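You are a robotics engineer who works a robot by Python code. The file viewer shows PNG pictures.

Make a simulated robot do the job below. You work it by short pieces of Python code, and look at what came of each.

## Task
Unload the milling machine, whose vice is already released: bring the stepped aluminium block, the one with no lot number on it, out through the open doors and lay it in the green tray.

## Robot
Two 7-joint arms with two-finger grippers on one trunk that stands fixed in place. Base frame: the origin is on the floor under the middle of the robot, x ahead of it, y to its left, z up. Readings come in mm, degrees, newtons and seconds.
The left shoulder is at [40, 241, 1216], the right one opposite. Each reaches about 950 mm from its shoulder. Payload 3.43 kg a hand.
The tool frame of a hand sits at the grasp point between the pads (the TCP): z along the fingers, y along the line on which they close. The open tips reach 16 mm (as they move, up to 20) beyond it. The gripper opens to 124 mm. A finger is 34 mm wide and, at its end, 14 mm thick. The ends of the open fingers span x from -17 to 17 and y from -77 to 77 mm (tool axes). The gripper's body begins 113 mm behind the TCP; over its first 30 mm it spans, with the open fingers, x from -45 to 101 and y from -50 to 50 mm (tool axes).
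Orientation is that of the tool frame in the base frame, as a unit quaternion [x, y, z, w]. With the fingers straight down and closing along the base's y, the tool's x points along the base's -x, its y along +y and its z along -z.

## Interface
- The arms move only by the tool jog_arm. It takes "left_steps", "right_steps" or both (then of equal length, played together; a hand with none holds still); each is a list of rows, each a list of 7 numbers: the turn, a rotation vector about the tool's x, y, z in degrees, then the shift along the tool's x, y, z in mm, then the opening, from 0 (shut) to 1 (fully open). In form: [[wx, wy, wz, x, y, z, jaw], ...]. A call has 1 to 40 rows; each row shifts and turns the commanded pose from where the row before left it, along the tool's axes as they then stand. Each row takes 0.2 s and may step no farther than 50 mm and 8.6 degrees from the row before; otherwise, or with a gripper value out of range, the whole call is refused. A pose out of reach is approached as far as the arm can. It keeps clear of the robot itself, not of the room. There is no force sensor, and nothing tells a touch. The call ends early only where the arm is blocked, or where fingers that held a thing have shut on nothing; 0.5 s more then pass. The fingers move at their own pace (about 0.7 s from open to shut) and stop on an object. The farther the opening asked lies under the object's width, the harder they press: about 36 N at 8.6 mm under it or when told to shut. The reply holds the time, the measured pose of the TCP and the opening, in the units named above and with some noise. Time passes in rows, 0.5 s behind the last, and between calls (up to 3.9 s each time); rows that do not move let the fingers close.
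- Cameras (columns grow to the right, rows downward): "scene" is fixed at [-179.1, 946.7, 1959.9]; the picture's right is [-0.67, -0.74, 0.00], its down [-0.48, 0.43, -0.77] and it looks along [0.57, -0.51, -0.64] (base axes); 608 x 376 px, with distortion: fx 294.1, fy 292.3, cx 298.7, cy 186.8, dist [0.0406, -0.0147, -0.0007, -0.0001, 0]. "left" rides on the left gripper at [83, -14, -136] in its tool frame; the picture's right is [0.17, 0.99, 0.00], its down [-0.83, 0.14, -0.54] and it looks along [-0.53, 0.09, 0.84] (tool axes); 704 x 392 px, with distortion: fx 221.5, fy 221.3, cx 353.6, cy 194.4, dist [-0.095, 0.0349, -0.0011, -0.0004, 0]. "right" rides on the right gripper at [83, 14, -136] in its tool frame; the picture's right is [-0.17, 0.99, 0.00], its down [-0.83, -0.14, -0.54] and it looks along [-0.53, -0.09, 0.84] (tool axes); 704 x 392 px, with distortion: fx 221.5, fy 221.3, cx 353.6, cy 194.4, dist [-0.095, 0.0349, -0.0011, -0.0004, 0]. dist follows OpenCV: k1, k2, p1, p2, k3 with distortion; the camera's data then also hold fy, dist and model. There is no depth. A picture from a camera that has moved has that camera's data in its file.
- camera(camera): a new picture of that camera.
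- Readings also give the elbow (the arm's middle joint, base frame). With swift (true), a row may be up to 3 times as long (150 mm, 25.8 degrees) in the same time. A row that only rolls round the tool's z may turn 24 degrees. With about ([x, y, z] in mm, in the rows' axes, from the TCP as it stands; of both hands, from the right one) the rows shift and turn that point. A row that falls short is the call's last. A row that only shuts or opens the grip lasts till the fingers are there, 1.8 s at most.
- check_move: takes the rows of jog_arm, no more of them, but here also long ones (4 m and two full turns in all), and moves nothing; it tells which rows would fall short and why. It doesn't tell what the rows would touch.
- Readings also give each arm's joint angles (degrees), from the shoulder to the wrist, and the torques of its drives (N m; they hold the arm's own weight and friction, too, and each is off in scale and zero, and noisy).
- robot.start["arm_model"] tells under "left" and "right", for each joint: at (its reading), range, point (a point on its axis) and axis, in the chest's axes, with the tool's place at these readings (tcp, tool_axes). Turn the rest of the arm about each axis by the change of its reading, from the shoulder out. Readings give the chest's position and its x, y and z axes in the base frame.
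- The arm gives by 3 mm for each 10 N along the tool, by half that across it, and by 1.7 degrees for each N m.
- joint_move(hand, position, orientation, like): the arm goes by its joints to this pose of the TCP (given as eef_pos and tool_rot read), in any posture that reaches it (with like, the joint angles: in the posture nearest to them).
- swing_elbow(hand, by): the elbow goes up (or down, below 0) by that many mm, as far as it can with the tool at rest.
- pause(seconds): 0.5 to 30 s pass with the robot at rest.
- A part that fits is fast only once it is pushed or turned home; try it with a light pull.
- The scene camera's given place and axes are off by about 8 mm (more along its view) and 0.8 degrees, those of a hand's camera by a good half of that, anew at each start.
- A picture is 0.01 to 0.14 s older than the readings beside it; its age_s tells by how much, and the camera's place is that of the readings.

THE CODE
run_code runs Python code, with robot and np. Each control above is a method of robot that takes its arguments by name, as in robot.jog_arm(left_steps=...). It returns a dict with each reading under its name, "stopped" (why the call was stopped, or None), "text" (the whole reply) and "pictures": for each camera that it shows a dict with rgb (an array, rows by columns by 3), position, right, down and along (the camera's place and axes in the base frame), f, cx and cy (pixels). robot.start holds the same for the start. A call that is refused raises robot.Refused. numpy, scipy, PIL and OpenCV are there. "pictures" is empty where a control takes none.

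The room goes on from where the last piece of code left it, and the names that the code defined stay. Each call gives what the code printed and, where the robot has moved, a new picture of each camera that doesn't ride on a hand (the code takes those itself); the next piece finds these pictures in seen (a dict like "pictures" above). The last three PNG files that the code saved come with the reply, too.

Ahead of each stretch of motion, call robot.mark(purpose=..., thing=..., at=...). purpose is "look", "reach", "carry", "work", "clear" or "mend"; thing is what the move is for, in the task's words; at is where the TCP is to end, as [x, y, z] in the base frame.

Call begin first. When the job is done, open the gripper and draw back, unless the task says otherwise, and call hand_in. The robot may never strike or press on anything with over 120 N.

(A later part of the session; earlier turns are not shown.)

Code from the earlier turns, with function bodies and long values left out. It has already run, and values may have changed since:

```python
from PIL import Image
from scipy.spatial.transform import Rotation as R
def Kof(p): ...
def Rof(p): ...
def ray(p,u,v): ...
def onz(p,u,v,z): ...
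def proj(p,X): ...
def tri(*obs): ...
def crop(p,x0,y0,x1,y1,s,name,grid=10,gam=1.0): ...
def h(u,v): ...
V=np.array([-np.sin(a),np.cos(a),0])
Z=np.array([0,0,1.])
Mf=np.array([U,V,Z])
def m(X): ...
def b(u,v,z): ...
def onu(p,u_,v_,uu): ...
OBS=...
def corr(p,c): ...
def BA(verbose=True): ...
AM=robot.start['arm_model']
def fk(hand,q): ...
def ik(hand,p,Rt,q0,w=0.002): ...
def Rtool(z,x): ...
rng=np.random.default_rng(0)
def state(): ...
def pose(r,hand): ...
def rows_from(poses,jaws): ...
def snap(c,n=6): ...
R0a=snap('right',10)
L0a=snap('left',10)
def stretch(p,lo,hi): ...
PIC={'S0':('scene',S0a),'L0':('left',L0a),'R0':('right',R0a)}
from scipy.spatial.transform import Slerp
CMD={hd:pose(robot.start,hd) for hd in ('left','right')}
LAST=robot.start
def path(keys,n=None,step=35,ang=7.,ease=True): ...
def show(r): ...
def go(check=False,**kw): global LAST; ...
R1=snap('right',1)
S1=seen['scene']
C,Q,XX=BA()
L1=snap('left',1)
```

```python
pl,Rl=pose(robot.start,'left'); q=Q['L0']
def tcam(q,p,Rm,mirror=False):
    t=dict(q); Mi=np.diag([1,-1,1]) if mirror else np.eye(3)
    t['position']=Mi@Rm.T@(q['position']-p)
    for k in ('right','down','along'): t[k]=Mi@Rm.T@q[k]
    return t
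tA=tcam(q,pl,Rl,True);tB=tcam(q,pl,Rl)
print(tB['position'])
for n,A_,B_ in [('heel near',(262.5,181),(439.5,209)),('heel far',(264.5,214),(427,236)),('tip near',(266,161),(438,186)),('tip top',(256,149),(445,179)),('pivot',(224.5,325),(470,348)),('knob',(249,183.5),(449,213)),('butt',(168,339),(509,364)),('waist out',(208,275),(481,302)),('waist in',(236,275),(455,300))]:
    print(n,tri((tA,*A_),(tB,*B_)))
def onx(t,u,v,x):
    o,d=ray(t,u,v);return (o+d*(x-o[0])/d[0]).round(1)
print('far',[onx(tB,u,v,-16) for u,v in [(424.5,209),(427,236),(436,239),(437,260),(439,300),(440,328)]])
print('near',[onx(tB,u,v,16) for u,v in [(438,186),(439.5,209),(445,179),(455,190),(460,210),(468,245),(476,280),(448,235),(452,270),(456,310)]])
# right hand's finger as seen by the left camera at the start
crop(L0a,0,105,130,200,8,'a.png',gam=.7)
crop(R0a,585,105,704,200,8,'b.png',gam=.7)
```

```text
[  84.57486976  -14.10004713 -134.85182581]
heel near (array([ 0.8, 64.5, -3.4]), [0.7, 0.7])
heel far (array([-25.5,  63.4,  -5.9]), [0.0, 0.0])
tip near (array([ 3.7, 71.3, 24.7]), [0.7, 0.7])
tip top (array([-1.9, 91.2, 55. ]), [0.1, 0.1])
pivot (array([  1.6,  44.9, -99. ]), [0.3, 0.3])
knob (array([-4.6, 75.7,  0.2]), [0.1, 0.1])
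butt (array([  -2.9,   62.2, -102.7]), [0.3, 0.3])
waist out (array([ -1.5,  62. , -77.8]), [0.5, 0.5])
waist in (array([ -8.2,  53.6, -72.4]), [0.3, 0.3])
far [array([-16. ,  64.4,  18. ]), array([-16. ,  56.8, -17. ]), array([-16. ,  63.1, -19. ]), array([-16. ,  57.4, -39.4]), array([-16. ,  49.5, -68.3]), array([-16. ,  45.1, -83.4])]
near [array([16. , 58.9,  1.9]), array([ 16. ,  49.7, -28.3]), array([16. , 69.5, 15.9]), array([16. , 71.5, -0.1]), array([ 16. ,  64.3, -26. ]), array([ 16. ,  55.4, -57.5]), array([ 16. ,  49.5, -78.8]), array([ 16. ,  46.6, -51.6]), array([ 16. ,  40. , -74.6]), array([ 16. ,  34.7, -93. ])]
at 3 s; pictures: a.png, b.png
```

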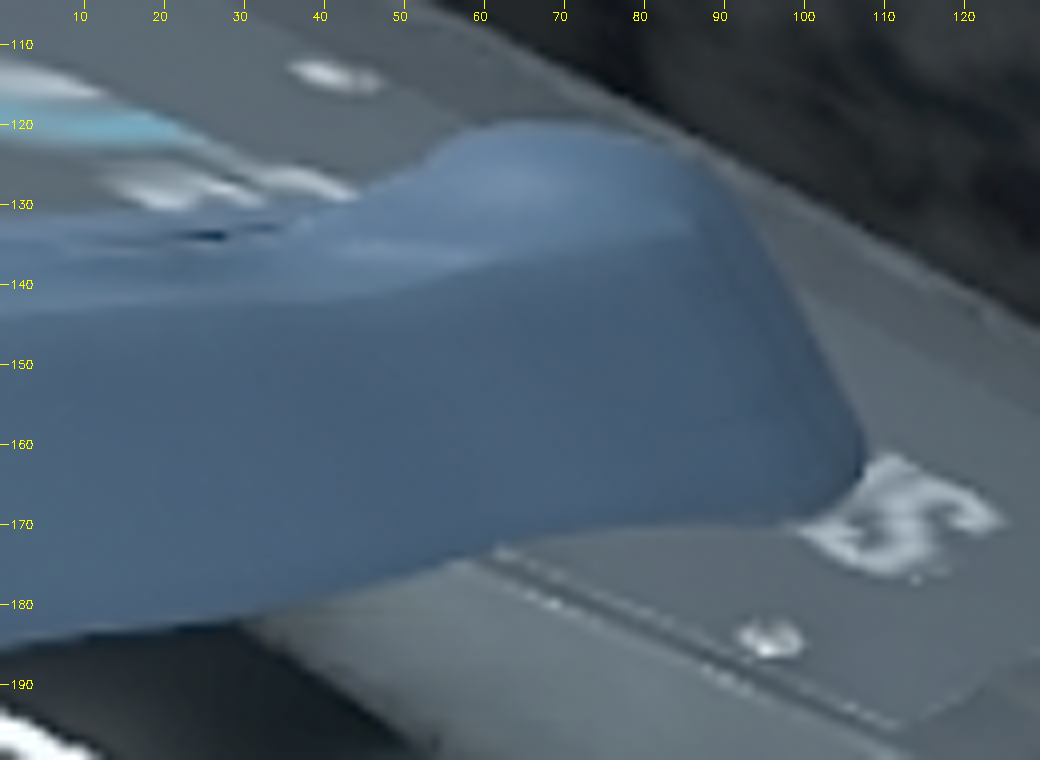

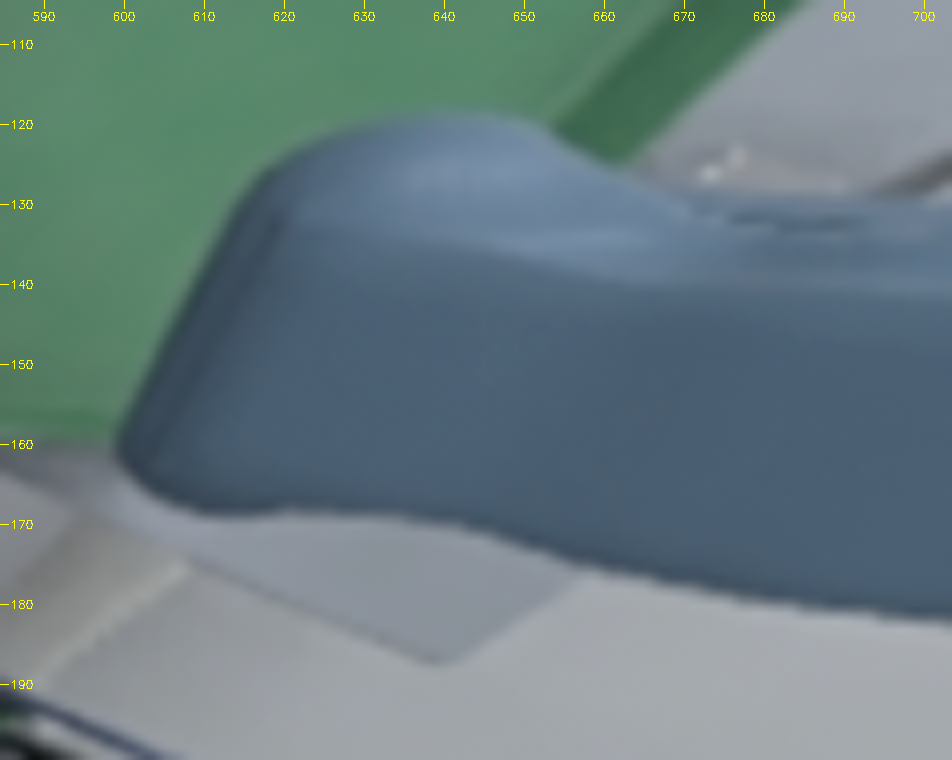

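```python
crop(R1,420,0,704,210,4,'a.png',gam=.6,grid=20)
crop(L1,0,150,240,340,5,'b.png',gam=.6)
for n,l,r_ in [('arm top back in',(28,310),h(1035,378)),('arm top back out',(53,315),h(1080,362)),('arm top front in',(33,288),h(1010,292)),('arm top front out',(60,293),h(1066,266)),('sup back out',(147.5,319.5),h(1362,212)),('sup back in',(78,301),h(1078,318)),('sup front in',(121,229),h(994,15))]:
    X,e=tri((Q['L0'],*l),(Q['R1'],*r_));print(n,m(X),e)
def onv(p,u_,v_,vv):
    o,d=ray(p,u_,v_); return m(o+d*(vv-o@V)/(d@V))
print('support outer profile',[onv(Q['L0'],u_,v_,182) for u_,v_ in [(187,260),(165,292),(147.5,319.5)]])
print('arm inner profile',[onv(Q['R1'],*h(u_,v_),0) for u_,v_ in [(886,72),(905,105),(1010,292),(1035,378)]])
```

```text
arm top back in [ 963.4  -11.6 1291. ] [2.3, 2.3]
arm top back out [ 966.    24.2 1291.5] [1.2, 1.2]
arm top front in [ 839.1   -8.4 1294. ] [3.5, 3.5]
arm top front out [ 839.1   26.3 1293.8] [3.3, 3.3]
sup back out [ 946.6  182.3 1265.6] [1.3, 1.3]
sup back in [ 943.3   37.1 1266. ] [0.2, 0.2]
sup front in [ 703.9   36.6 1213. ] [1.2, 1.2]
support outer profile [array([ 690.4,  182. , 1221.2]), array([ 782.7,  182. , 1260.7]), array([ 942.7,  182. , 1265.7])]
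arm inner profile [array([ 780.7,   -0. , 1031.3]), array([ 802.9,    0. , 1064.3]), array([ 905.7,    0. , 1239.5]), array([1064. ,   -0. , 1240.2])]
at 3 s; pictures: a.png, b.png
```

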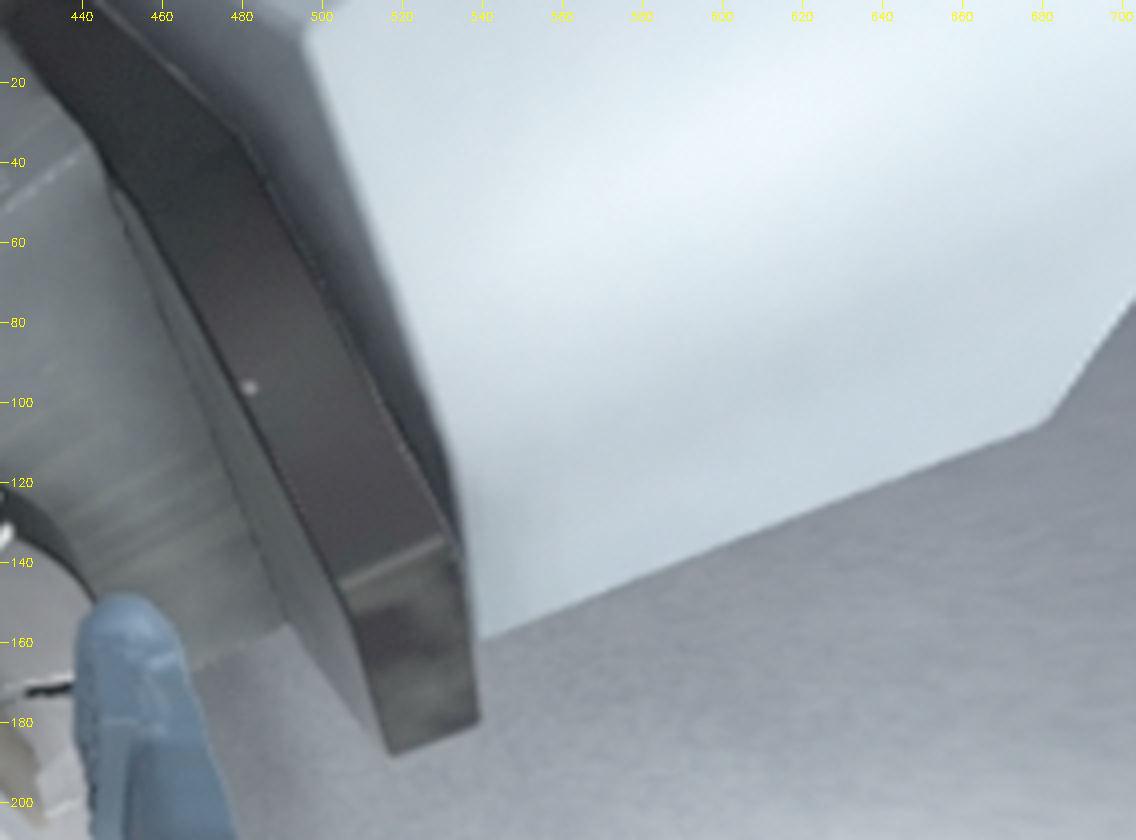

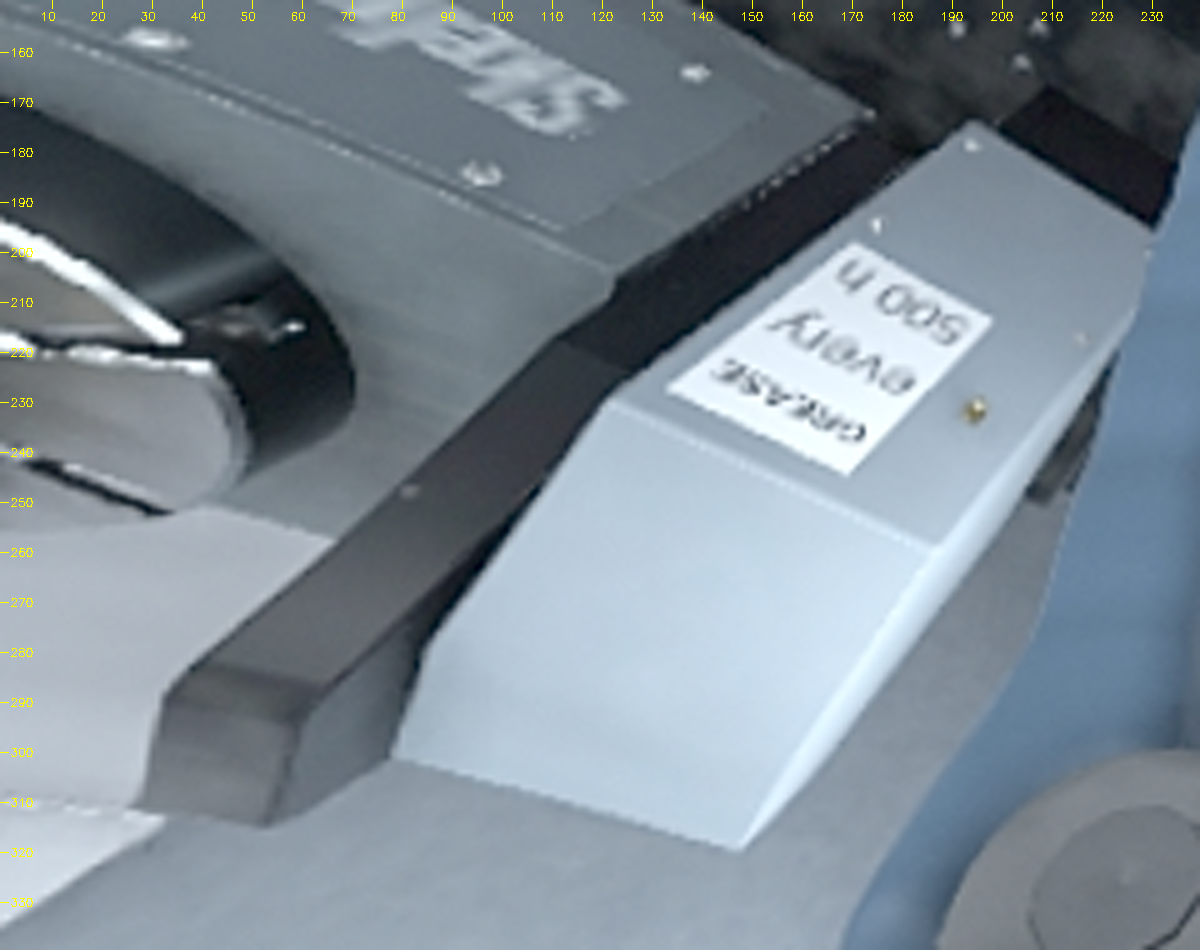

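```python
from scipy.spatial import cKDTree
def prism(prof,v0,v1,d=6):
    out=[]
    for (a0,b0),(a1,b1) in zip(prof[:-1],prof[1:]):
        for t in np.linspace(0,1,int(np.hypot(a1-a0,b1-b0)/d)+2):
            for v in np.linspace(v0,v1,int(abs(v1-v0)/d)+2): out.append((a0+t*(a1-a0),v,b0+t*(b1-b0)))
    return np.array(out)
OB={'cradle':prism([(720,1000),(722,1195),(830,1293),(965,1293)],-12,27),
    'support':prism([(698,960),(698,1217),(783,1266),(950,1266)],36,185),
    'trunn':prism([(720,990),(720,1150),(1060,1150)],-460,-10),
    'vice':prism([(805,1188),(805,1260),(850,1288),(935,1288)],-296,-171),
    'rsup':prism([(660,960),(660,1250),(783,1330),(950,1330)],-700,-455),
    'ldoor':prism([(375,850),(375,1450),(430,1450),(430,1900),(500,1900),(500,650)],365,450,12)}
TR={k:cKDTree(v) for k,v in OB.items()}
def sim(hand,ps,q,every=2):
    q=np.array(q,float)
    for i,(p,Rm) in enumerate(ps):
        q,e=ik(hand,p,Rm,q,w=0.02); P_,R_,pts=fk(hand,q)
        if i%every and i<len(ps)-1: continue
        fa=np.linspace(pts[3],pts[5],12); hd=np.linspace(pts[5],p-113*Rm[:,2],6)
        box=np.array([p+Rm@[x,y,z] for x in (-45,30,110) for y in (-60,0,60) for z in (-105,-160)])
        def cl(A): 
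            d={k:t.query(A@Mf.T)[0].min() for k,t in TR.items()};k=min(d,key=d.get);return k,round(d[k])
        print(i,q.round(),round(e,1),'elb',m(pts[3]).round(),'wr',m(pts[5]).round(),cl(fa),cl(hd),cl(box))
    return q
psi=np.radians(48)
RG=Rtool(b(np.sin(psi),-np.cos(psi),0),b(-np.cos(psi),-np.sin(psi),0))
PG=b(895,-189,1299)
pre=(PG-105*RG[:,2],RG)
ps=path([CMD['right'],pre])
q=sim('right',ps,LAST['right_joint angles'])
ps2=path([pre,(PG,RG)]);q=sim('right',ps2,q)
go(check=True,right=(ps+ps2[1:],.45))
```

```text
0 [ 159.   38. -135.   71. -124.  142. -163.] 0.0 elb [ 375. -299. 1491.] wr [ 576.  -81. 1643.] ('rsup', 405) ('cradle', 326) ('cradle', 284)
2 [ 159.   37. -136.   70. -125.  142. -165.] 0.0 elb [ 376. -290. 1494.] wr [ 582.  -68. 1635.] ('rsup', 409) ('cradle', 316) ('cradle', 272)
4 [ 156.   33. -140.   71. -127.  139. -171.] 0.0 elb [ 381. -267. 1497.] wr [ 594.  -36. 1610.] ('cradle', 396) ('cradle', 289) ('cradle', 241)
6 [ 156.   29. -147.   73. -123.  131. -172.] 3.2 elb [ 378. -241. 1506.] wr [ 603.   -2. 1571.] ('support', 356) ('cradle', 256) ('cradle', 204)
8 [ 153.   28. -147.   79. -131.  128. -172.] 14.7 elb [ 390. -233. 1498.] wr [ 602.   24. 1522.] ('support', 312) ('cradle', 223) ('cradle', 167)
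10 [ 150.   29. -147.   85. -139.  125. -172.] 27.1 elb [ 403. -228. 1487.] wr [ 602.   40. 1469.] ('support', 267) ('cradle', 190) ('cradle', 131)
12 [ 146.   30. -147.   90. -149.  124. -172.] 42.0 elb [ 419. -226. 1472.] wr [ 602.   48. 1416.] ('support', 221) ('cradle', 157) ('support', 91)
14 [ 142.   31. -147.   93. -159.  122. -172.] 60.8 elb [ 436. -226. 1454.] wr [ 606.   49. 1366.] ('support', 175) ('cradle', 125) ('support', 57)
16 [ 138.   32. -147.   92. -164.  117. -172.] 83.8 elb [ 451. -222. 1436.] wr [ 619.   47. 1333.] ('support', 140) ('cradle', 95) ('cradle', 24)
18 [ 136.   32. -147.   91. -164.  113. -172.] 101.1 elb [ 457. -218. 1428.] wr [ 630.   47. 1322.] ('support', 125) ('cradle', 79) ('cradle', 5)
19 [ 136.   32. -147.   90. -164.  112. -172.] 104.1 elb [ 458. -218. 1427.] wr [ 632.   47. 1320.] ('support', 123) ('cradle', 76) ('cradle', 3)
0 [ 136.   32. -147.   90. -164.  112. -172.] 104.1 elb [ 458. -218. 1427.] wr [ 632.   47. 1320.] ('support', 123) ('cradle', 76) ('cradle', 3)
2 [ 132.   35. -147.   81. -164.  104. -172.] 106.2 elb [ 471. -229. 1405.] wr [ 684.   13. 1318.] ('support', 97) ('cradle', 75) ('cradle', 3)
4 [ 128.   37. -147.   71. -164.   95. -172.] 102.8 elb [ 483. -233. 1382.] wr [ 735.  -24. 1310.] ('cradle', 78) ('vice', 65) ('vice', 31)
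23 rows; check: right hand would fall short: row 7, 8, 9, 10, 11, 12, 13, 14, 15, 16, 17 (row 7: joint 3, 7 at its end (1 is at the shoulder); short by 13.0 mm and 7.0 degrees; another posture of the arm reaches the last pose)
at 3 s; pictures: scene
```

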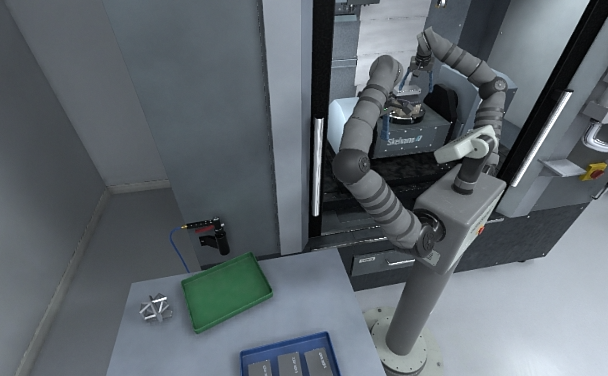

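```python
crop(R1,165,115,365,320,6,'a.png',gam=.6)
crop(S1,415,50,530,160,10,'b.png',gam=.6)
crop(R0a,0,100,160,330,5,'c.png',gam=.6)
```

```text
at 3 s; pictures: a.png, b.png, c.png
```

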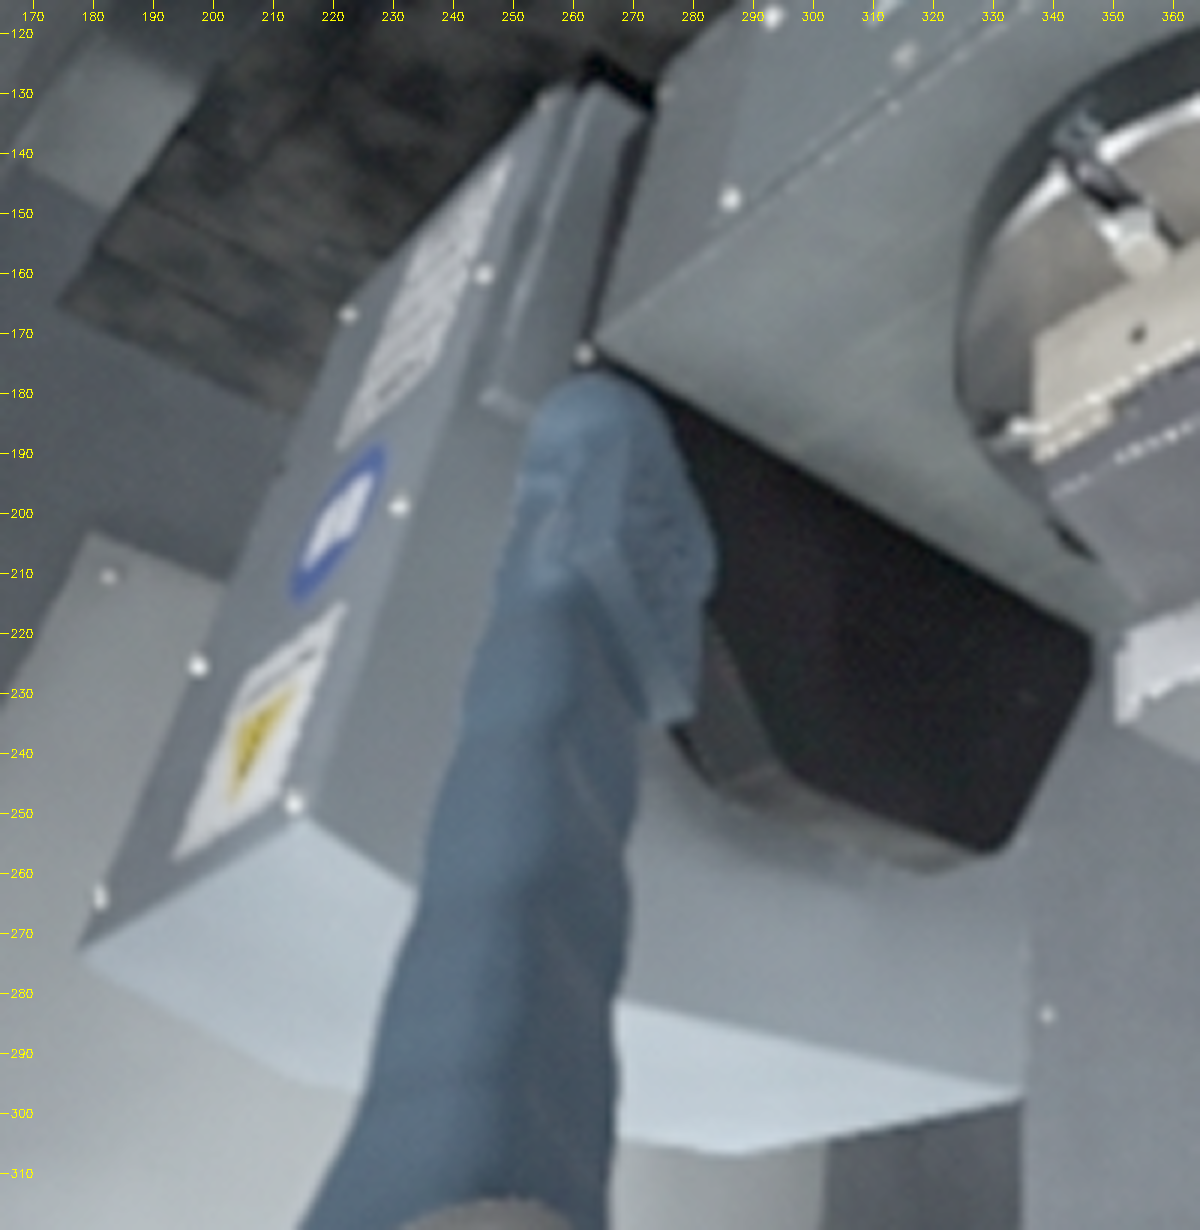

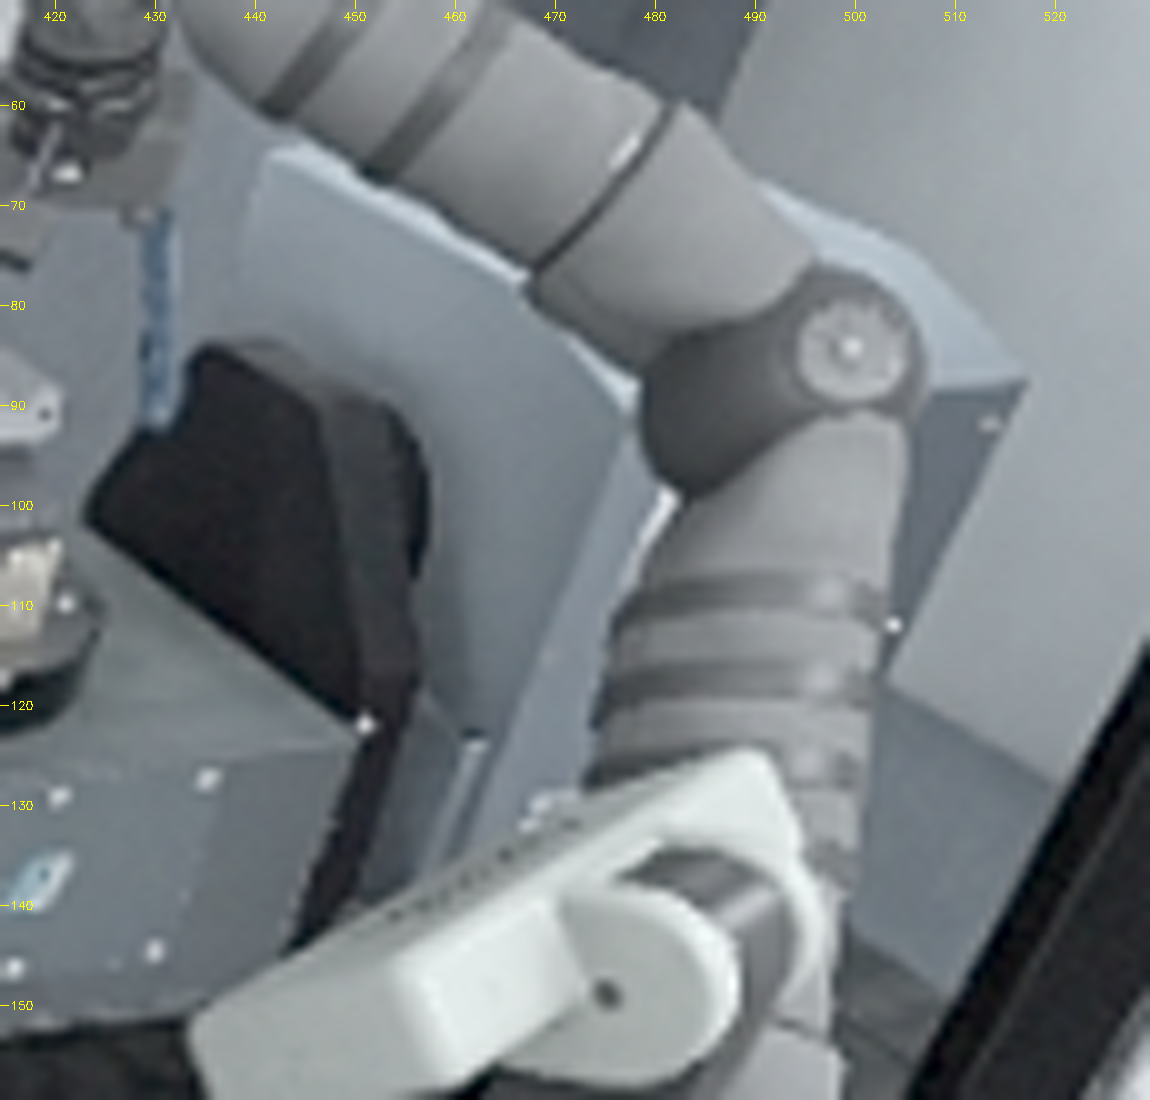

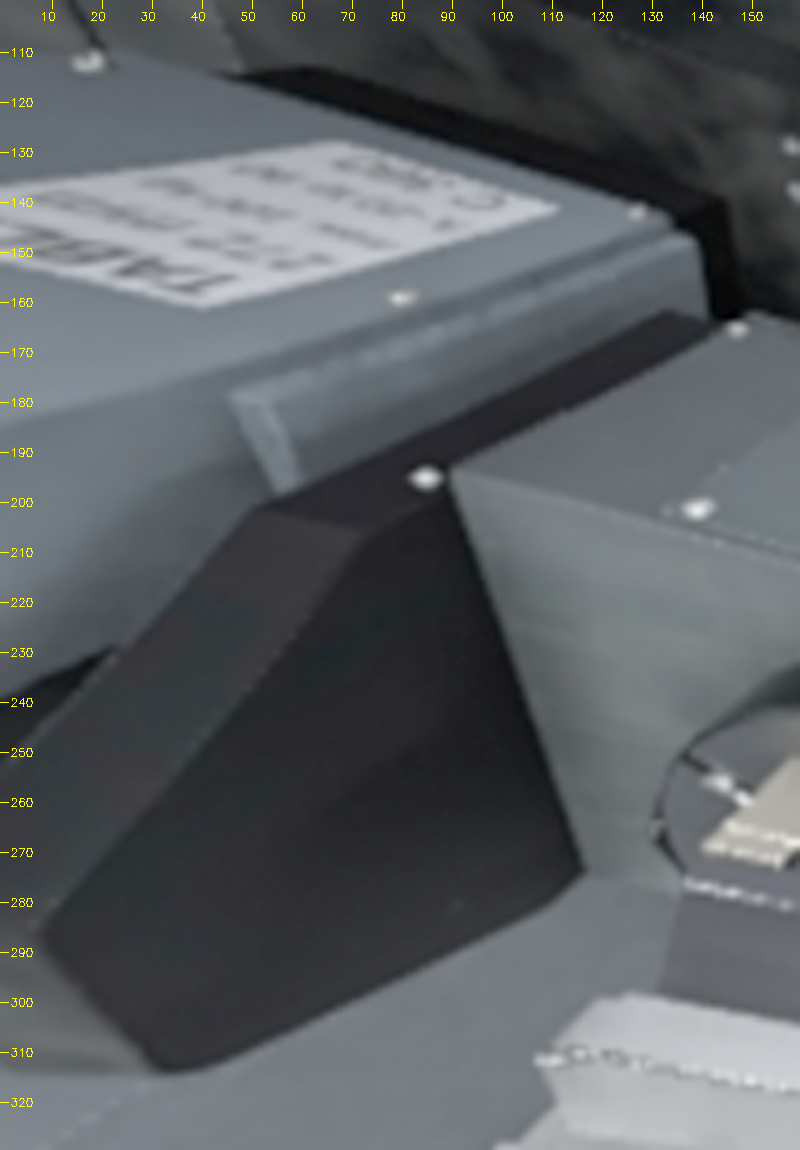

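```python
for n,s_,r_ in [('front in top',(477.5,90.5),(214.5,250.5)),('front out top',(517.5,87.3),(177,273)),('back in top',(441.5,64.7),(335.5,297.5)),('arm front top',(446.5,90),(294,242)),('arm back top',(435,84.5),(330,257))]:
    X,e=tri((Q['S0'],*s_),(Q['R1'],*r_));print(n,m(X),e)
for n,s_,r_ in [('screw',(80,159.2),(245.2,160.1)),('ledge',(45.5,178),(245,181)),('arm front top',(8,287),(294,242)),('arm back top',(34,314),(330,257))]:
    X,e=tri((Q['R0'],*s_),(Q['R1'],*r_));print(n,m(X),e)
print(onu(Q['R0'],71,206,722),onu(Q['R0'],51,201,722))
```

```text
front in top [ 698.9 -534.8 1338.9] [2.1, 2.1]
front out top [ 703.  -784.1 1333.5] [0.7, 0.7]
back in top [1060.5 -536.1 1371.8] [3.7, 3.7]
arm front top [ 830.5 -450.  1300.3] [2.1, 2.1]
arm back top [ 971.  -470.5 1285.9] [3.8, 3.8]
screw [ 702.7 -552.4 1062.2] [0.7, 0.7]
ledge [ 718.5 -546.7 1132.7] [0.1, 0.1]
arm front top [ 827.9 -446.  1301.4] [1.1, 1.1]
arm back top [ 978.7 -479.  1285.2] [0.4, 0.4]
[ 722.  -453.  1188.8] [ 722.  -485.2 1186.9]
at 3 s; pictures: none, as the robot has not moved
```

```python
print('r handle bottom',m(tri((Q['S0'],514,186),(Q['R1'],*h(268,180)))[0]))
for uu in (440,470): print(onu(Q['S0'],590,0,uu),onu(Q['S0'],497,175,uu),onu(Q['R1'],*h(405,135),uu))
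OB['rcradle']=prism([(720,1000),(722,1195),(828,1298),(965,1298)],-490,-450)
OB['rsup']=np.vstack([prism([(698,960),(698,1340),(783,1378),(1060,1378)],-785,-532,8)]+[prism([(698,z),(1060,z)],-532,-532,8) for z in range(1140,1345,8)])
OB['rdoor']=prism([(375,850),(375,1450),(430,1450),(430,1900),(500,1900),(500,650),(440,650),(440,1900)],-720,-630,12)
TR={k:cKDTree(v) for k,v in OB.items()}
psi=np.radians(53)
RG=Rtool(b(np.sin(psi),np.cos(psi),0),b(-np.cos(psi),np.sin(psi),0))
PG=b(893,-284,1299)
pre=(PG-110*RG[:,2],RG)
ps=path([CMD['right'],pre])
q=sim('right',ps,LAST['right_joint angles'])
ps2=path([pre,(PG,RG)]);q=sim('right',ps2,q)
go(check=True,right=(ps+ps2[1:],.45))
```

```text
r handle bottom [ 394.7 -736.1  881.9]
[ 440.  -628.8 1780.3] [ 440.  -637.1  944.1] [  440.  -1071.7   128.1]
[ 470.  -666.  1775.1] [ 470.  -674.5  915.9] [ 470.  -793.1  507.2]
0 [ 159.   38. -135.   71. -124.  142. -163.] 0.0 elb [ 375. -299. 1491.] wr [ 576.  -81. 1643.] ('rdoor', 333) ('cradle', 326) ('cradle', 284)
2 [ 160.   43. -131.   74. -125.  139. -158.] 0.0 elb [ 380. -325. 1475.] wr [ 575. -108. 1637.] ('rdoor', 306) ('vice', 318) ('cradle', 286)
4 [ 160.   55. -124.   81. -125.  131. -148.] 0.0 elb [ 388. -382. 1426.] wr [ 571. -175. 1615.] ('rdoor', 249) ('vice', 295) ('vice', 280)
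6 [ 159.   68. -118.   87. -125.  120. -140.] 0.0 elb [ 389. -431. 1364.] wr [ 568. -248. 1579.] ('rdoor', 200) ('vice', 268) ('vice', 246)
8 [ 158.   79. -114.   91. -122.  108. -135.] 0.0 elb [ 382. -466. 1300.] wr [ 568. -315. 1533.] ('rdoor', 164) ('vice', 237) ('vice', 209)
10 [ 158.   90. -113.   93. -117.   94. -131.] 0.0 elb [ 366. -488. 1240.] wr [ 572. -376. 1478.] ('rdoor', 142) ('vice', 203) ('rsup', 152)
12 [ 160.   99. -115.   93. -109.   79. -130.] 0.0 elb [ 350. -499. 1185.] wr [ 581. -428. 1416.] ('rdoor', 134) ('rsup', 163) ('rsup', 102)
14 [ 165.  106. -120.   90.  -99.   65. -134.] 0.0 elb [ 339. -496. 1137.] wr [ 595. -472. 1350.] ('rsup', 120) ('rsup', 110) ('rcradle', 54)
16 [ 170.  111. -125.   87.  -92.   59. -139.] 0.0 elb [ 339. -488. 1108.] wr [ 607. -494. 1306.] ('rsup', 98) ('rsup', 85) ('rcradle', 19)
17 [ 170.  111. -125.   86.  -90.   58. -140.] 0.0 elb [ 338. -487. 1105.] wr [ 610. -498. 1299.] ('rsup', 95) ('rsup', 81) ('rcradle', 13)
0 [ 170.  111. -125.   86.  -90.   58. -140.] 0.0 elb [ 338. -487. 1105.] wr [ 610. -498. 1299.] ('rsup', 95) ('rsup', 81) ('rcradle', 13)
2 [ 170.  103. -138.   81.  -75.   44. -141.] 0.0 elb [ 355. -490. 1151.] wr [ 653. -465. 1299.] ('rsup', 81) ('rcradle', 80) ('rcradle', 13)
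4 [ 160.   89. -147.   74.  -38.   30. -157.] 0.0 elb [ 375. -483. 1228.] wr [ 697. -432. 1299.] ('rcradle', 94) ('vice', 66) ('vice', 31)
21 rows; check: every row is in reach
at 3 s; pictures: scene
```

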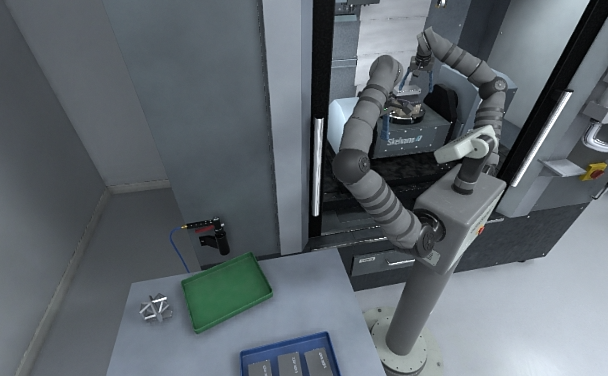

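```python
def allsol(hand,p,Rm,n=60):
    rg=np.array(AM[hand]['range'],float);out=[]
    for i in range(n):
        q,e=ik(hand,p,Rm,rg[:,0]+rng.random(7)*(rg[:,1]-rg[:,0]))
        if e<.5: out.append((q,fk(hand,q)[2][3]))
    out.sort(key=lambda t:t[1][2]);return out
def RGf(psi):
    psi=np.radians(psi);return Rtool(b(np.sin(psi),np.cos(psi),0),b(-np.cos(psi),np.sin(psi),0))
for q,e in allsol('right',PG,RGf(55),70):
    if q[5]>0: print(q.round(),m(e).round())
def Rlev(deg):
    a=np.radians(deg);return Rtool([np.cos(a),np.sin(a),0],[-np.sin(a),np.cos(a),0])
print('handover')
for q,e in allsol('right',np.array([380,-40,1250.]),Rlev(45),70):
    if q[5]>0: print(q.round(),m(e).round())
RG=RGf(55)
for H in [(np.array([380,-40,1250.]),Rlev(45)),(np.array([420,-100,1200.]),Rlev(45)),(np.array([380,-40,1150.]),Rlev(70)),(np.array([420,-100,1250.]),Rlev(30))]:
    keys=[CMD['right'],(b(800,-335,1299),RG),(PG,RG),(PG+50*Z,RG),(b(700,-250,1349),RG),H]
    print(robot.check_move(right_steps=rows_from(keys,[.4]*5))['text'])
```

```text
[  43.   51.   30.   76. -129.   76. -147.] [ 455. -351. 1075.]
[  39.   56.   26.   76. -121.   69. -143.] [ 443. -377. 1082.]
[  39.   56.   26.   76. -121.   69. -143.] [ 443. -377. 1082.]
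[  61.   35.   47.   76. -164.  101. -169.] [ 500. -245. 1093.]
[  35.   61.   21.   76. -111.   61. -139.] [ 428. -405. 1095.]
[  29.   68.   16.   76.  -99.   52. -136.] [ 412. -433. 1117.]
[  -9.   90.   23.   76.  -46.   27. -150.] [ 373. -485. 1222.]
[ -10.   90.   24.   76.  -46.   27. -150.] [ 373. -485. 1222.]
[ -46.   90.   60.   76.  -45.   27. -150.] [ 373. -485. 1223.]
[ 119.   90. -105.   76.  -45.   27. -150.] [ 373. -485. 1223.]
[ 111.   90.  -97.   76.  -45.   27. -150.] [ 373. -485. 1223.]
[ 102.   90.  -88.   76.  -45.   27. -150.] [ 372. -485. 1223.]
[  56.   90.  -42.   76.  -44.   26. -150.] [ 372. -485. 1224.]
[101.  18.  87.  76. 128. 122. 140.] [ 518. -140. 1280.]
[  5. 103. -10.  76.  10.  23. 172.] [ 363. -481. 1296.]
[  5. 103. -10.  76.  10.  23. 172.] [ 363. -481. 1296.]
[  5. 103. -10.  76.  10.  23. 172.] [ 363. -481. 1296.]
[ -1. 112. -16.  76.  40.  29. 149.] [ 363. -464. 1343.]
[114.  19. 100.  76. 113. 115. 130.] [ 500. -156. 1350.]
[ -9. 121. -23.  76.  60.  41. 134.] [ 371. -431. 1390.]
[134.  26. 120.  76.  98.  96. 124.] [ 458. -223. 1426.]
[-21. 135. -35.  76.  78.  61. 125.] [ 395. -360. 1438.]
handover
right hand would fall short: row 5 (row 5: joint 4 at its end (1 is at the shoulder); short by 323.0 mm and 23.0 degrees; no clear posture reaches the last pose from here; it does with the tool turned by [-15.0, 15.0, 21.0] degrees about the base axes)
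right hand would fall short: row 5 (row 5: joint 4 at its end (1 is at the shoulder); short by 251.0 mm and 21.0 degrees; no clear posture reaches the last pose from here; it does with the tool turned by [-15.0, 15.0, 21.0] degrees about the base axes)
right hand would fall short: row 5 (row 5: joint 4 at its end (1 is at the shoulder); short by 254.0 mm and 29.0 degrees; no clear posture reaches the last pose from here; it does with the tool turned by [-10.0, 4.0, 11.0] degrees about the base axes)
right hand would fall short: row 5 (row 5: joint 4 at its end (1 is at the shoulder); short by 281.0 mm and 15.0 degrees; no clear posture reaches the last pose from here)
at 3 s; pictures: scene
```

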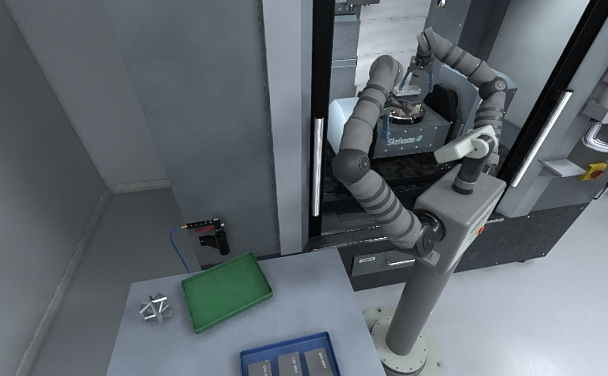

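```python
def Rdown(deg):
    a=np.radians(deg);return Rtool([0,0,-1],[np.cos(a),np.sin(a),0])
for p,be in [((400,-40,1200),90),((400,-40,1100),90),((400,-20,1150),110),((380,-20,1200),125),((420,-20,1100),75),((450,0,1200),75)]:
    H=(np.array(p,float),Rlev(be))
    keys=[CMD['right'],(b(800,-335,1299),RG),(PG,RG),(PG+50*Z,RG),(b(700,-200,1349),RGf(45)),H]
    print(p,be,robot.check_move(right_steps=rows_from(keys,[.4]*5))['text'])
    c=H[0]+50*np.array([np.cos(np.radians(be+55)),np.sin(np.radians(be+55)),0])
    for la in (be+55,be+235):
        keys=[CMD['left'],(c+100*Z,Rdown(la)),(c+8*Z,Rdown(la)),(np.array([330,380,1100.]),Rdown((la+257)/2)),(np.array([520,660,950.]),Rdown(257)),(np.array([520,660,820.]),Rdown(257))]
        print('   L',la,robot.check_move(left_steps=rows_from(keys,[1]*5))['text'])
```

```text
(400, -40, 1200) 90 right hand would fall short: row 5 (row 5: joint 3, 7 at its end (1 is at the shoulder); short by 156.0 mm and 23.0 degrees; another posture of the arm reaches the last pose)
   L 145 left hand would fall short: row 1 (row 1: joint 7 at its end (1 is at the shoulder); short by 11.0 mm and 4.0 degrees; another posture of the arm reaches the last pose)
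   L 325 every row is in reach
(400, -40, 1100) 90 right hand would fall short: row 5 (row 5: joint 3, 7 at its end (1 is at the shoulder); short by 205.0 mm and 28.0 degrees; another posture of the arm reaches the last pose)
   L 145 every row is in reach
   L 325 every row is in reach
(400, -20, 1150) 110 right hand would fall short: row 5 (row 5: joint 3, 7 at its end (1 is at the shoulder); short by 244.0 mm and 42.0 degrees; another posture of the arm reaches the last pose)
   L 165 every row is in reach
   L 345 every row is in reach
(380, -20, 1200) 125 right hand would fall short: row 5 (row 5: joint 3, 7 at its end (1 is at the shoulder); short by 262.0 mm and 53.0 degrees; another posture of the arm reaches the last pose)
   L 180 every row is in reach
   L 360 every row is in reach
(420, -20, 1100) 75 right hand would fall short: row 5 (row 5: joint 3, 7 at its end (1 is at the shoulder); short by 195.0 mm and 20.0 degrees; another posture of the arm reaches the last pose)
   L 130 left hand would fall short: row 1, 2 (row 1: joint 7 at its end (1 is at the shoulder); short by 86.0 mm and 18.0 degrees; another posture of the arm reaches the last pose)
   L 310 every row is in reach
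(450, 0, 1200) 75 every row is in reach
   L 130 left hand would fall short: row 1, 2, 3 (row 1: joint 7 at its end (1 is at the shoulder); short by 152.0 mm and 43.0 degrees; another posture of the arm reaches the last pose)
   L 310 every row is in reach
at 3 s; pictures: scene
```

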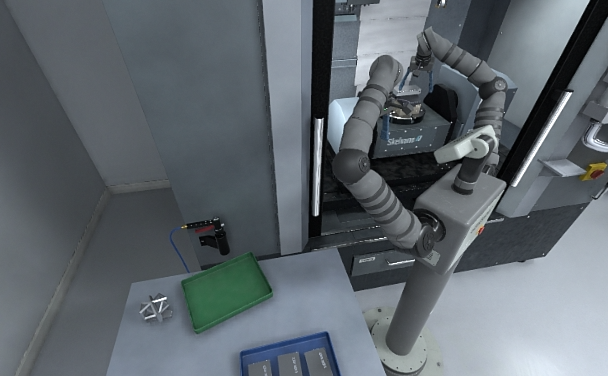

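```python
def tilt(Rm,axis,deg): return R.from_rotvec(np.array(axis)/np.linalg.norm(axis)*np.radians(deg)).as_matrix()@Rm
H=(np.array([400,-20,1150.]),Rlev(110))
pre=(b(800,-335,1299),RG)
mid=Slerp([0,1],R.from_matrix([CMD['right'][1],RG]))
for nm,via in [('a',(b(780,-260,1330),RGf(75))),('b',(b(770,-200,1370),mid(.7).as_matrix())),('c',(b(780,-240,1370),mid(.8).as_matrix())),('d',(b(760,-200,1340),RGf(70))),('e',(b(760,-250,1300),RGf(90))),('f',(b(790,-270,1370),mid(.65).as_matrix()))]:
    ps=path([CMD['right'],via,pre])
    keys=ps+[(PG,RG),(PG+50*Z,RG),(b(700,-200,1349),RGf(45)),H]
    print(nm,len(ps),robot.check_move(right_steps=rows_from(keys,[.4]*40))['text'])
    sim('right',ps,LAST['right_joint angles'],every=6)
```

```text
a 22 right hand would fall short: row 25 (row 25: joint 3, 7 at its end (1 is at the shoulder); short by 244.0 mm and 42.0 degrees; another posture of the arm reaches the last pose)
0 [ 159.   38. -135.   71. -124.  142. -163.] 0.0 elb [ 375. -299. 1491.] wr [ 576.  -81. 1643.] ('rdoor', 333) ('cradle', 326) ('cradle', 284)
6 [ 156.   59. -115.   93. -133.  122. -121.] 0.0 elb [ 399. -393. 1403.] wr [ 530. -146. 1586.] ('rdoor', 238) ('vice', 296) ('support', 270)
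12 [ 146.   88. -112.  121. -161.   88.  -69.] 0.0 elb [ 375. -482. 1245.] wr [ 504. -222. 1412.] ('rdoor', 148) ('vice', 213) ('vice', 185)
18 [ 147.  109. -114.  104. -110.   38.  -99.] 0.0 elb [ 309. -512. 1134.] wr [ 574. -410. 1311.] ('rdoor', 134) ('vice', 136) ('rcradle', 75)
21 [ 154.  109. -118.   91.  -85.   47. -133.] 0.0 elb [ 316. -505. 1123.] wr [ 599. -476. 1299.] ('rsup', 114) ('rcradle', 99) ('rcradle', 26)
b 18 right hand would fall short: row 21 (row 21: joint 3, 7 at its end (1 is at the shoulder); short by 247.0 mm and 43.0 degrees; another posture of the arm reaches the last pose)
0 [ 159.   38. -135.   71. -124.  142. -163.] 0.0 elb [ 375. -299. 1491.] wr [ 576.  -81. 1643.] ('rdoor', 333) ('cradle', 326) ('cradle', 284)
6 [ 151.   60. -112.   82. -122.  116. -133.] 0.0 elb [ 409. -387. 1395.] wr [ 580. -185. 1600.] ('rdoor', 245) ('vice', 279) ('vice', 256)
12 [ 143.   91. -104.   97. -109.   68. -113.] 0.0 elb [ 366. -490. 1231.] wr [ 588. -352. 1439.] ('rdoor', 141) ('vice', 177) ('vice', 129)
17 [ 150.  109. -115.   91.  -82.   45. -133.] 0.0 elb [ 313. -509. 1130.] wr [ 599. -476. 1299.] ('rsup', 114) ('rcradle', 99) ('rcradle', 26)
c 19 right hand would fall short: row 22 (row 22: joint 3, 7 at its end (1 is at the shoulder); short by 249.0 mm and 43.0 degrees; another posture of the arm reaches the last pose)
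0 [ 159.   38. -135.   71. -124.  142. -163.] 0.0 elb [ 375. -299. 1491.] wr [ 576.  -81. 1643.] ('rdoor', 333) ('cradle', 326) ('cradle', 284)
6 [ 153.   60. -113.   81. -123.  118. -136.] 0.0 elb [ 404. -391. 1398.] wr [ 576. -194. 1607.] ('rdoor', 241) ('vice', 286) ('vice', 264)
12 [ 146.   89. -105.   95. -110.   73. -116.] 0.0 elb [ 369. -487. 1240.] wr [ 583. -356. 1462.] ('rdoor', 144) ('vice', 196) ('vice', 149)
18 [ 152.  109. -116.   91.  -83.   46. -133.] 0.0 elb [ 314. -507. 1127.] wr [ 599. -476. 1299.] ('rsup', 114) ('rcradle', 99) ('rcradle', 26)
d 23 right hand would fall short: row 26 (row 26: joint 3, 7 at its end (1 is at the shoulder); short by 244.0 mm and 42.0 degrees; another posture of the arm reaches the last pose)
0 [ 159.   38. -135.   71. -124.  142. -163.] 0.0 elb [ 375. -299. 1491.] wr [ 576.  -81. 1643.] ('rdoor', 333) ('cradle', 326) ('cradle', 284)
6 [ 153.   59. -113.   91. -129.  120. -123.] 0.0 elb [ 404. -386. 1403.] wr [ 537. -144. 1592.] ('rdoor', 246) ('vice', 298) ('support', 278)
12 [ 142.   88. -107.  121. -149.   78.  -70.] 0.0 elb [ 376. -481. 1246.] wr [ 503. -224. 1418.] ('rdoor', 149) ('vice', 220) ('vice', 183)
18 [ 138.  106. -110.  109. -118.   35.  -85.] 0.0 elb [ 309. -516. 1154.] wr [ 563. -373. 1317.] ('rdoor', 132) ('vice', 139) ('trunn', 109)
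22 [ 148.  108. -114.   91.  -81.   44. -133.] 0.0 elb [ 311. -511. 1134.] wr [ 599. -476. 1299.] ('rsup', 114) ('rcradle', 99) ('rcradle', 26)
e 25 right hand would fall short: row 12, 13, 14, 15, 16, 17, 18, 19, 28 (row 12: joint 1, 5 at its end (1 is at the shoulder); short by 15.0 mm and 7.0 degrees; another posture of the arm reaches the last pose)
0 [ 159.   38. -135.   71. -124.  142. -163.] 0.0 elb [ 375. -299. 1491.] wr [ 576.  -81. 1643.] ('rdoor', 333) ('cradle', 326) ('cradle', 284)
6 [ 156.   61. -119.   99. -137.  125. -119.] 0.0 elb [ 398. -398. 1397.] wr [ 524. -133. 1557.] ('rdoor', 233) ('vice', 279) ('support', 238)
12 [ 170.   77. -144.  123. -164.  100.  -61.] 23.0 elb [ 376. -467. 1310.] wr [ 500. -170. 1401.] ('rdoor', 163) ('vice', 206) ('cradle', 148)
18 [ 163.  111. -131.  121. -164.   60.  -64.] 8.1 elb [ 328. -493. 1105.] wr [ 528. -311. 1300.] ('rdoor', 145) ('vice', 152) ('trunn', 99)
24 [ 168.  112. -124.   91.  -94.   54. -133.] 0.0 elb [ 332. -489. 1100.] wr [ 599. -476. 1299.] ('rsup', 114) ('rcradle', 99) ('rcradle', 26)
f 18 right hand would fall short: row 21 (row 21: joint 3, 7 at its end (1 is at the shoulder); short by 247.0 mm and 43.0 degrees; another posture of the arm reaches the last pose)
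0 [ 159.   38. -135.   71. -124.  142. -163.] 0.0 elb [ 375. -299. 1491.] wr [ 576.  -81. 1643.] ('rdoor', 333) ('cradle', 326) ('cradle', 284)
6 [ 156.   62. -118.   75. -123.  117. -145.] 0.0 elb [ 399. -403. 1389.] wr [ 604. -248. 1602.] ('rdoor', 228) ('vice', 267) ('vice', 245)
12 [ 150.   91. -109.   86. -105.   74. -128.] 0.0 elb [ 364. -491. 1228.] wr [ 609. -417. 1443.] ('rdoor', 140) ('rsup', 173) ('rsup', 108)
17 [ 157.  110. -119.   91.  -86.   48. -133.] 0.0 elb [ 319. -502. 1119.] wr [ 599. -476. 1299.] ('rsup', 114) ('rcradle', 99) ('rcradle', 26)
at 3 s; pictures: scene
```

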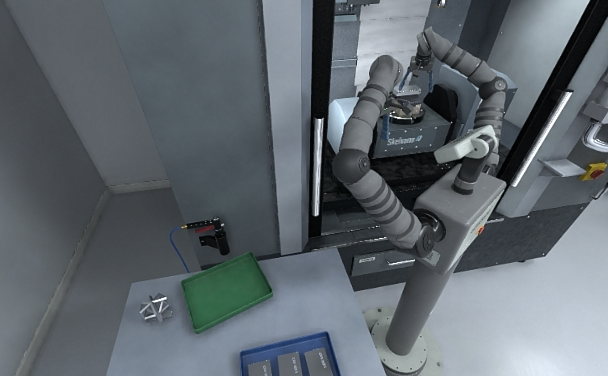

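```python
ps=path([CMD['right'],pre])
for be in (55,70,85):
  for z in (1150,1250,1350):
    s=''
    for u_,v_ in [(380,120),(380,200),(450,100),(450,180)]:
        H=(b(u_,v_,z),Rlev(be))
        keys=ps+[(PG,RG),(PG+50*Z,RG),(b(720,-200,1349),RGf(50)),H]
        t=robot.check_move(right_steps=rows_from(keys,[.4]*40))['text']
        s+=' | %d,%d '%(u_,v_)+('OK' if 'every' in t else t[t.find('(')+8:t.find('(1 is')]+t[t.find('short by'):t.find(' degrees;')])
    print(be,z,s)
```

```text
55 1150  | 380,120  joint 4 at its end short by 219.0 mm and 20.0 | 380,200  joint 4 at its end short by 258.0 mm and 21.0 | 450,100  joint 3, 4 at its end short by 56.0 mm and 6.0 | 450,180  joint 3, 5 at its end short by 155.0 mm and 14.0
55 1250  | 380,120  joint 4 at its end short by 181.0 mm and 17.0 | 380,200  joint 4 at its end short by 217.0 mm and 19.0 | 450,100 OK | 450,180 OK
55 1350  | 380,120  joint 4 at its end short by 116.0 mm and 11.0 | 380,200 OK | 450,100 OK | 450,180 OK
70 1150  | 380,120  joint 3, 4, 7 at its end short by 82.0 mm and 10.0 | 380,200  joint 3 at its end short by 170.0 mm and 18.0 | 450,100  joint 3, 7 at its end short by 88.0 mm and 12.0 | 450,180  joint 3, 7 at its end short by 158.0 mm and 19.0
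70 1250  | 380,120 OK | 380,200 OK | 450,100 OK | 450,180 OK
70 1350  | 380,120 OK | 380,200 OK | 450,100 OK | 450,180 OK
85 1150  | 380,120  joint 3, 7 at its end short by 127.0 mm and 19.0 | 380,200  joint 3, 7 at its end short by 194.0 mm and 26.0 | 450,100  joint 3, 7 at its end short by 136.0 mm and 23.0 | 450,180  joint 3, 7 at its end short by 193.0 mm and 29.0
85 1250  | 380,120  joint 7 at its end short by 84.0 mm and 14.0 | 380,200 OK | 450,100  joint 3, 7 at its end short by 97.0 mm and 18.0 | 450,180 OK
85 1350  | 380,120 OK | 380,200 OK | 450,100 OK | 450,180 OK
at 3 s; pictures: scene
```

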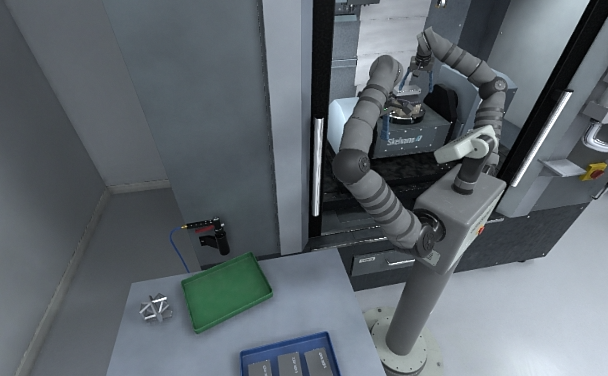

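```python
pre=(b(790,-352,1299),RG)
ps=path([CMD['right'],pre])
sim('right',ps,LAST['right_joint angles'],every=3)
n=len(ps)-1
jw=list(np.interp(np.arange(n),[0,n*0.6],[1,.44]))
robot.mark(purpose='reach',thing='stepped aluminium block',at=pre[0].tolist())
r=go(right=(ps,jw))
R2=snap('right',1)
Image.fromarray(R2['rgb']).resize((1408,784),Image.LANCZOS).rotate(90,expand=True).save('a.png')
```

```text
0 [ 159.   38. -135.   71. -124.  142. -163.] 0.0 elb [ 375. -299. 1491.] wr [ 576.  -81. 1643.] ('rdoor', 333) ('cradle', 326) ('cradle', 284)
3 [ 160.   49. -128.   77. -125.  136. -153.] 0.0 elb [ 384. -353. 1454.] wr [ 571. -137. 1628.] ('rdoor', 277) ('vice', 308) ('vice', 290)
6 [ 160.   68. -118.   88. -126.  121. -139.] 0.0 elb [ 388. -433. 1363.] wr [ 562. -246. 1578.] ('rdoor', 197) ('vice', 271) ('vice', 250)
9 [ 160.   86. -113.   95. -122.  102. -131.] 0.0 elb [ 372. -481. 1265.] wr [ 559. -344. 1506.] ('rdoor', 149) ('vice', 226) ('rsup', 185)
12 [ 163.  101. -115.   97. -114.   81. -128.] 0.0 elb [ 347. -499. 1174.] wr [ 566. -425. 1416.] ('rdoor', 134) ('rsup', 172) ('rsup', 110)
15 [ 170.  112. -121.   93. -102.   64. -133.] 0.0 elb [ 335. -487. 1100.] wr [ 583. -481. 1323.] ('rsup', 126) ('rsup', 108) ('rcradle', 44)
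17 [ 170.  114. -122.   91.  -97.   59. -135.] 0.0 elb [ 331. -484. 1087.] wr [ 589. -493. 1299.] ('rsup', 116) ('rsup', 96) ('rcradle', 26)
stopped None t 7.1
left [ 314.2  132.5 1415.6] m [ 201.1  275.4 1415.6] err [0. 0. 0.] [0. 0. 0.] gap 124.0 q [150.8, 31.3, -93.4, 91.4, -96.7, 150.9, -171.4] tq [11.81, -3.27, 6.96, -7.72, 0.05, 0.1, -0.03] elb [ -35.   451.6 1501.5]
right [ 496.4 -710.3 1300.3] m [ 791.3 -353.2 1300.3] err [ 1.3 -1.2  1.3] [0.1 0.3 0. ] gap 56.2 q [150.2, 110.4, -112.9, 90.9, -83.1, 48.7, -135.0] tq [6.41, -17.77, 9.68, 3.41, 0.5, -0.56, 0.11] elb [ 306.6 -509.7 1121.8]
at 7 s; pictures: scene, a.png
```

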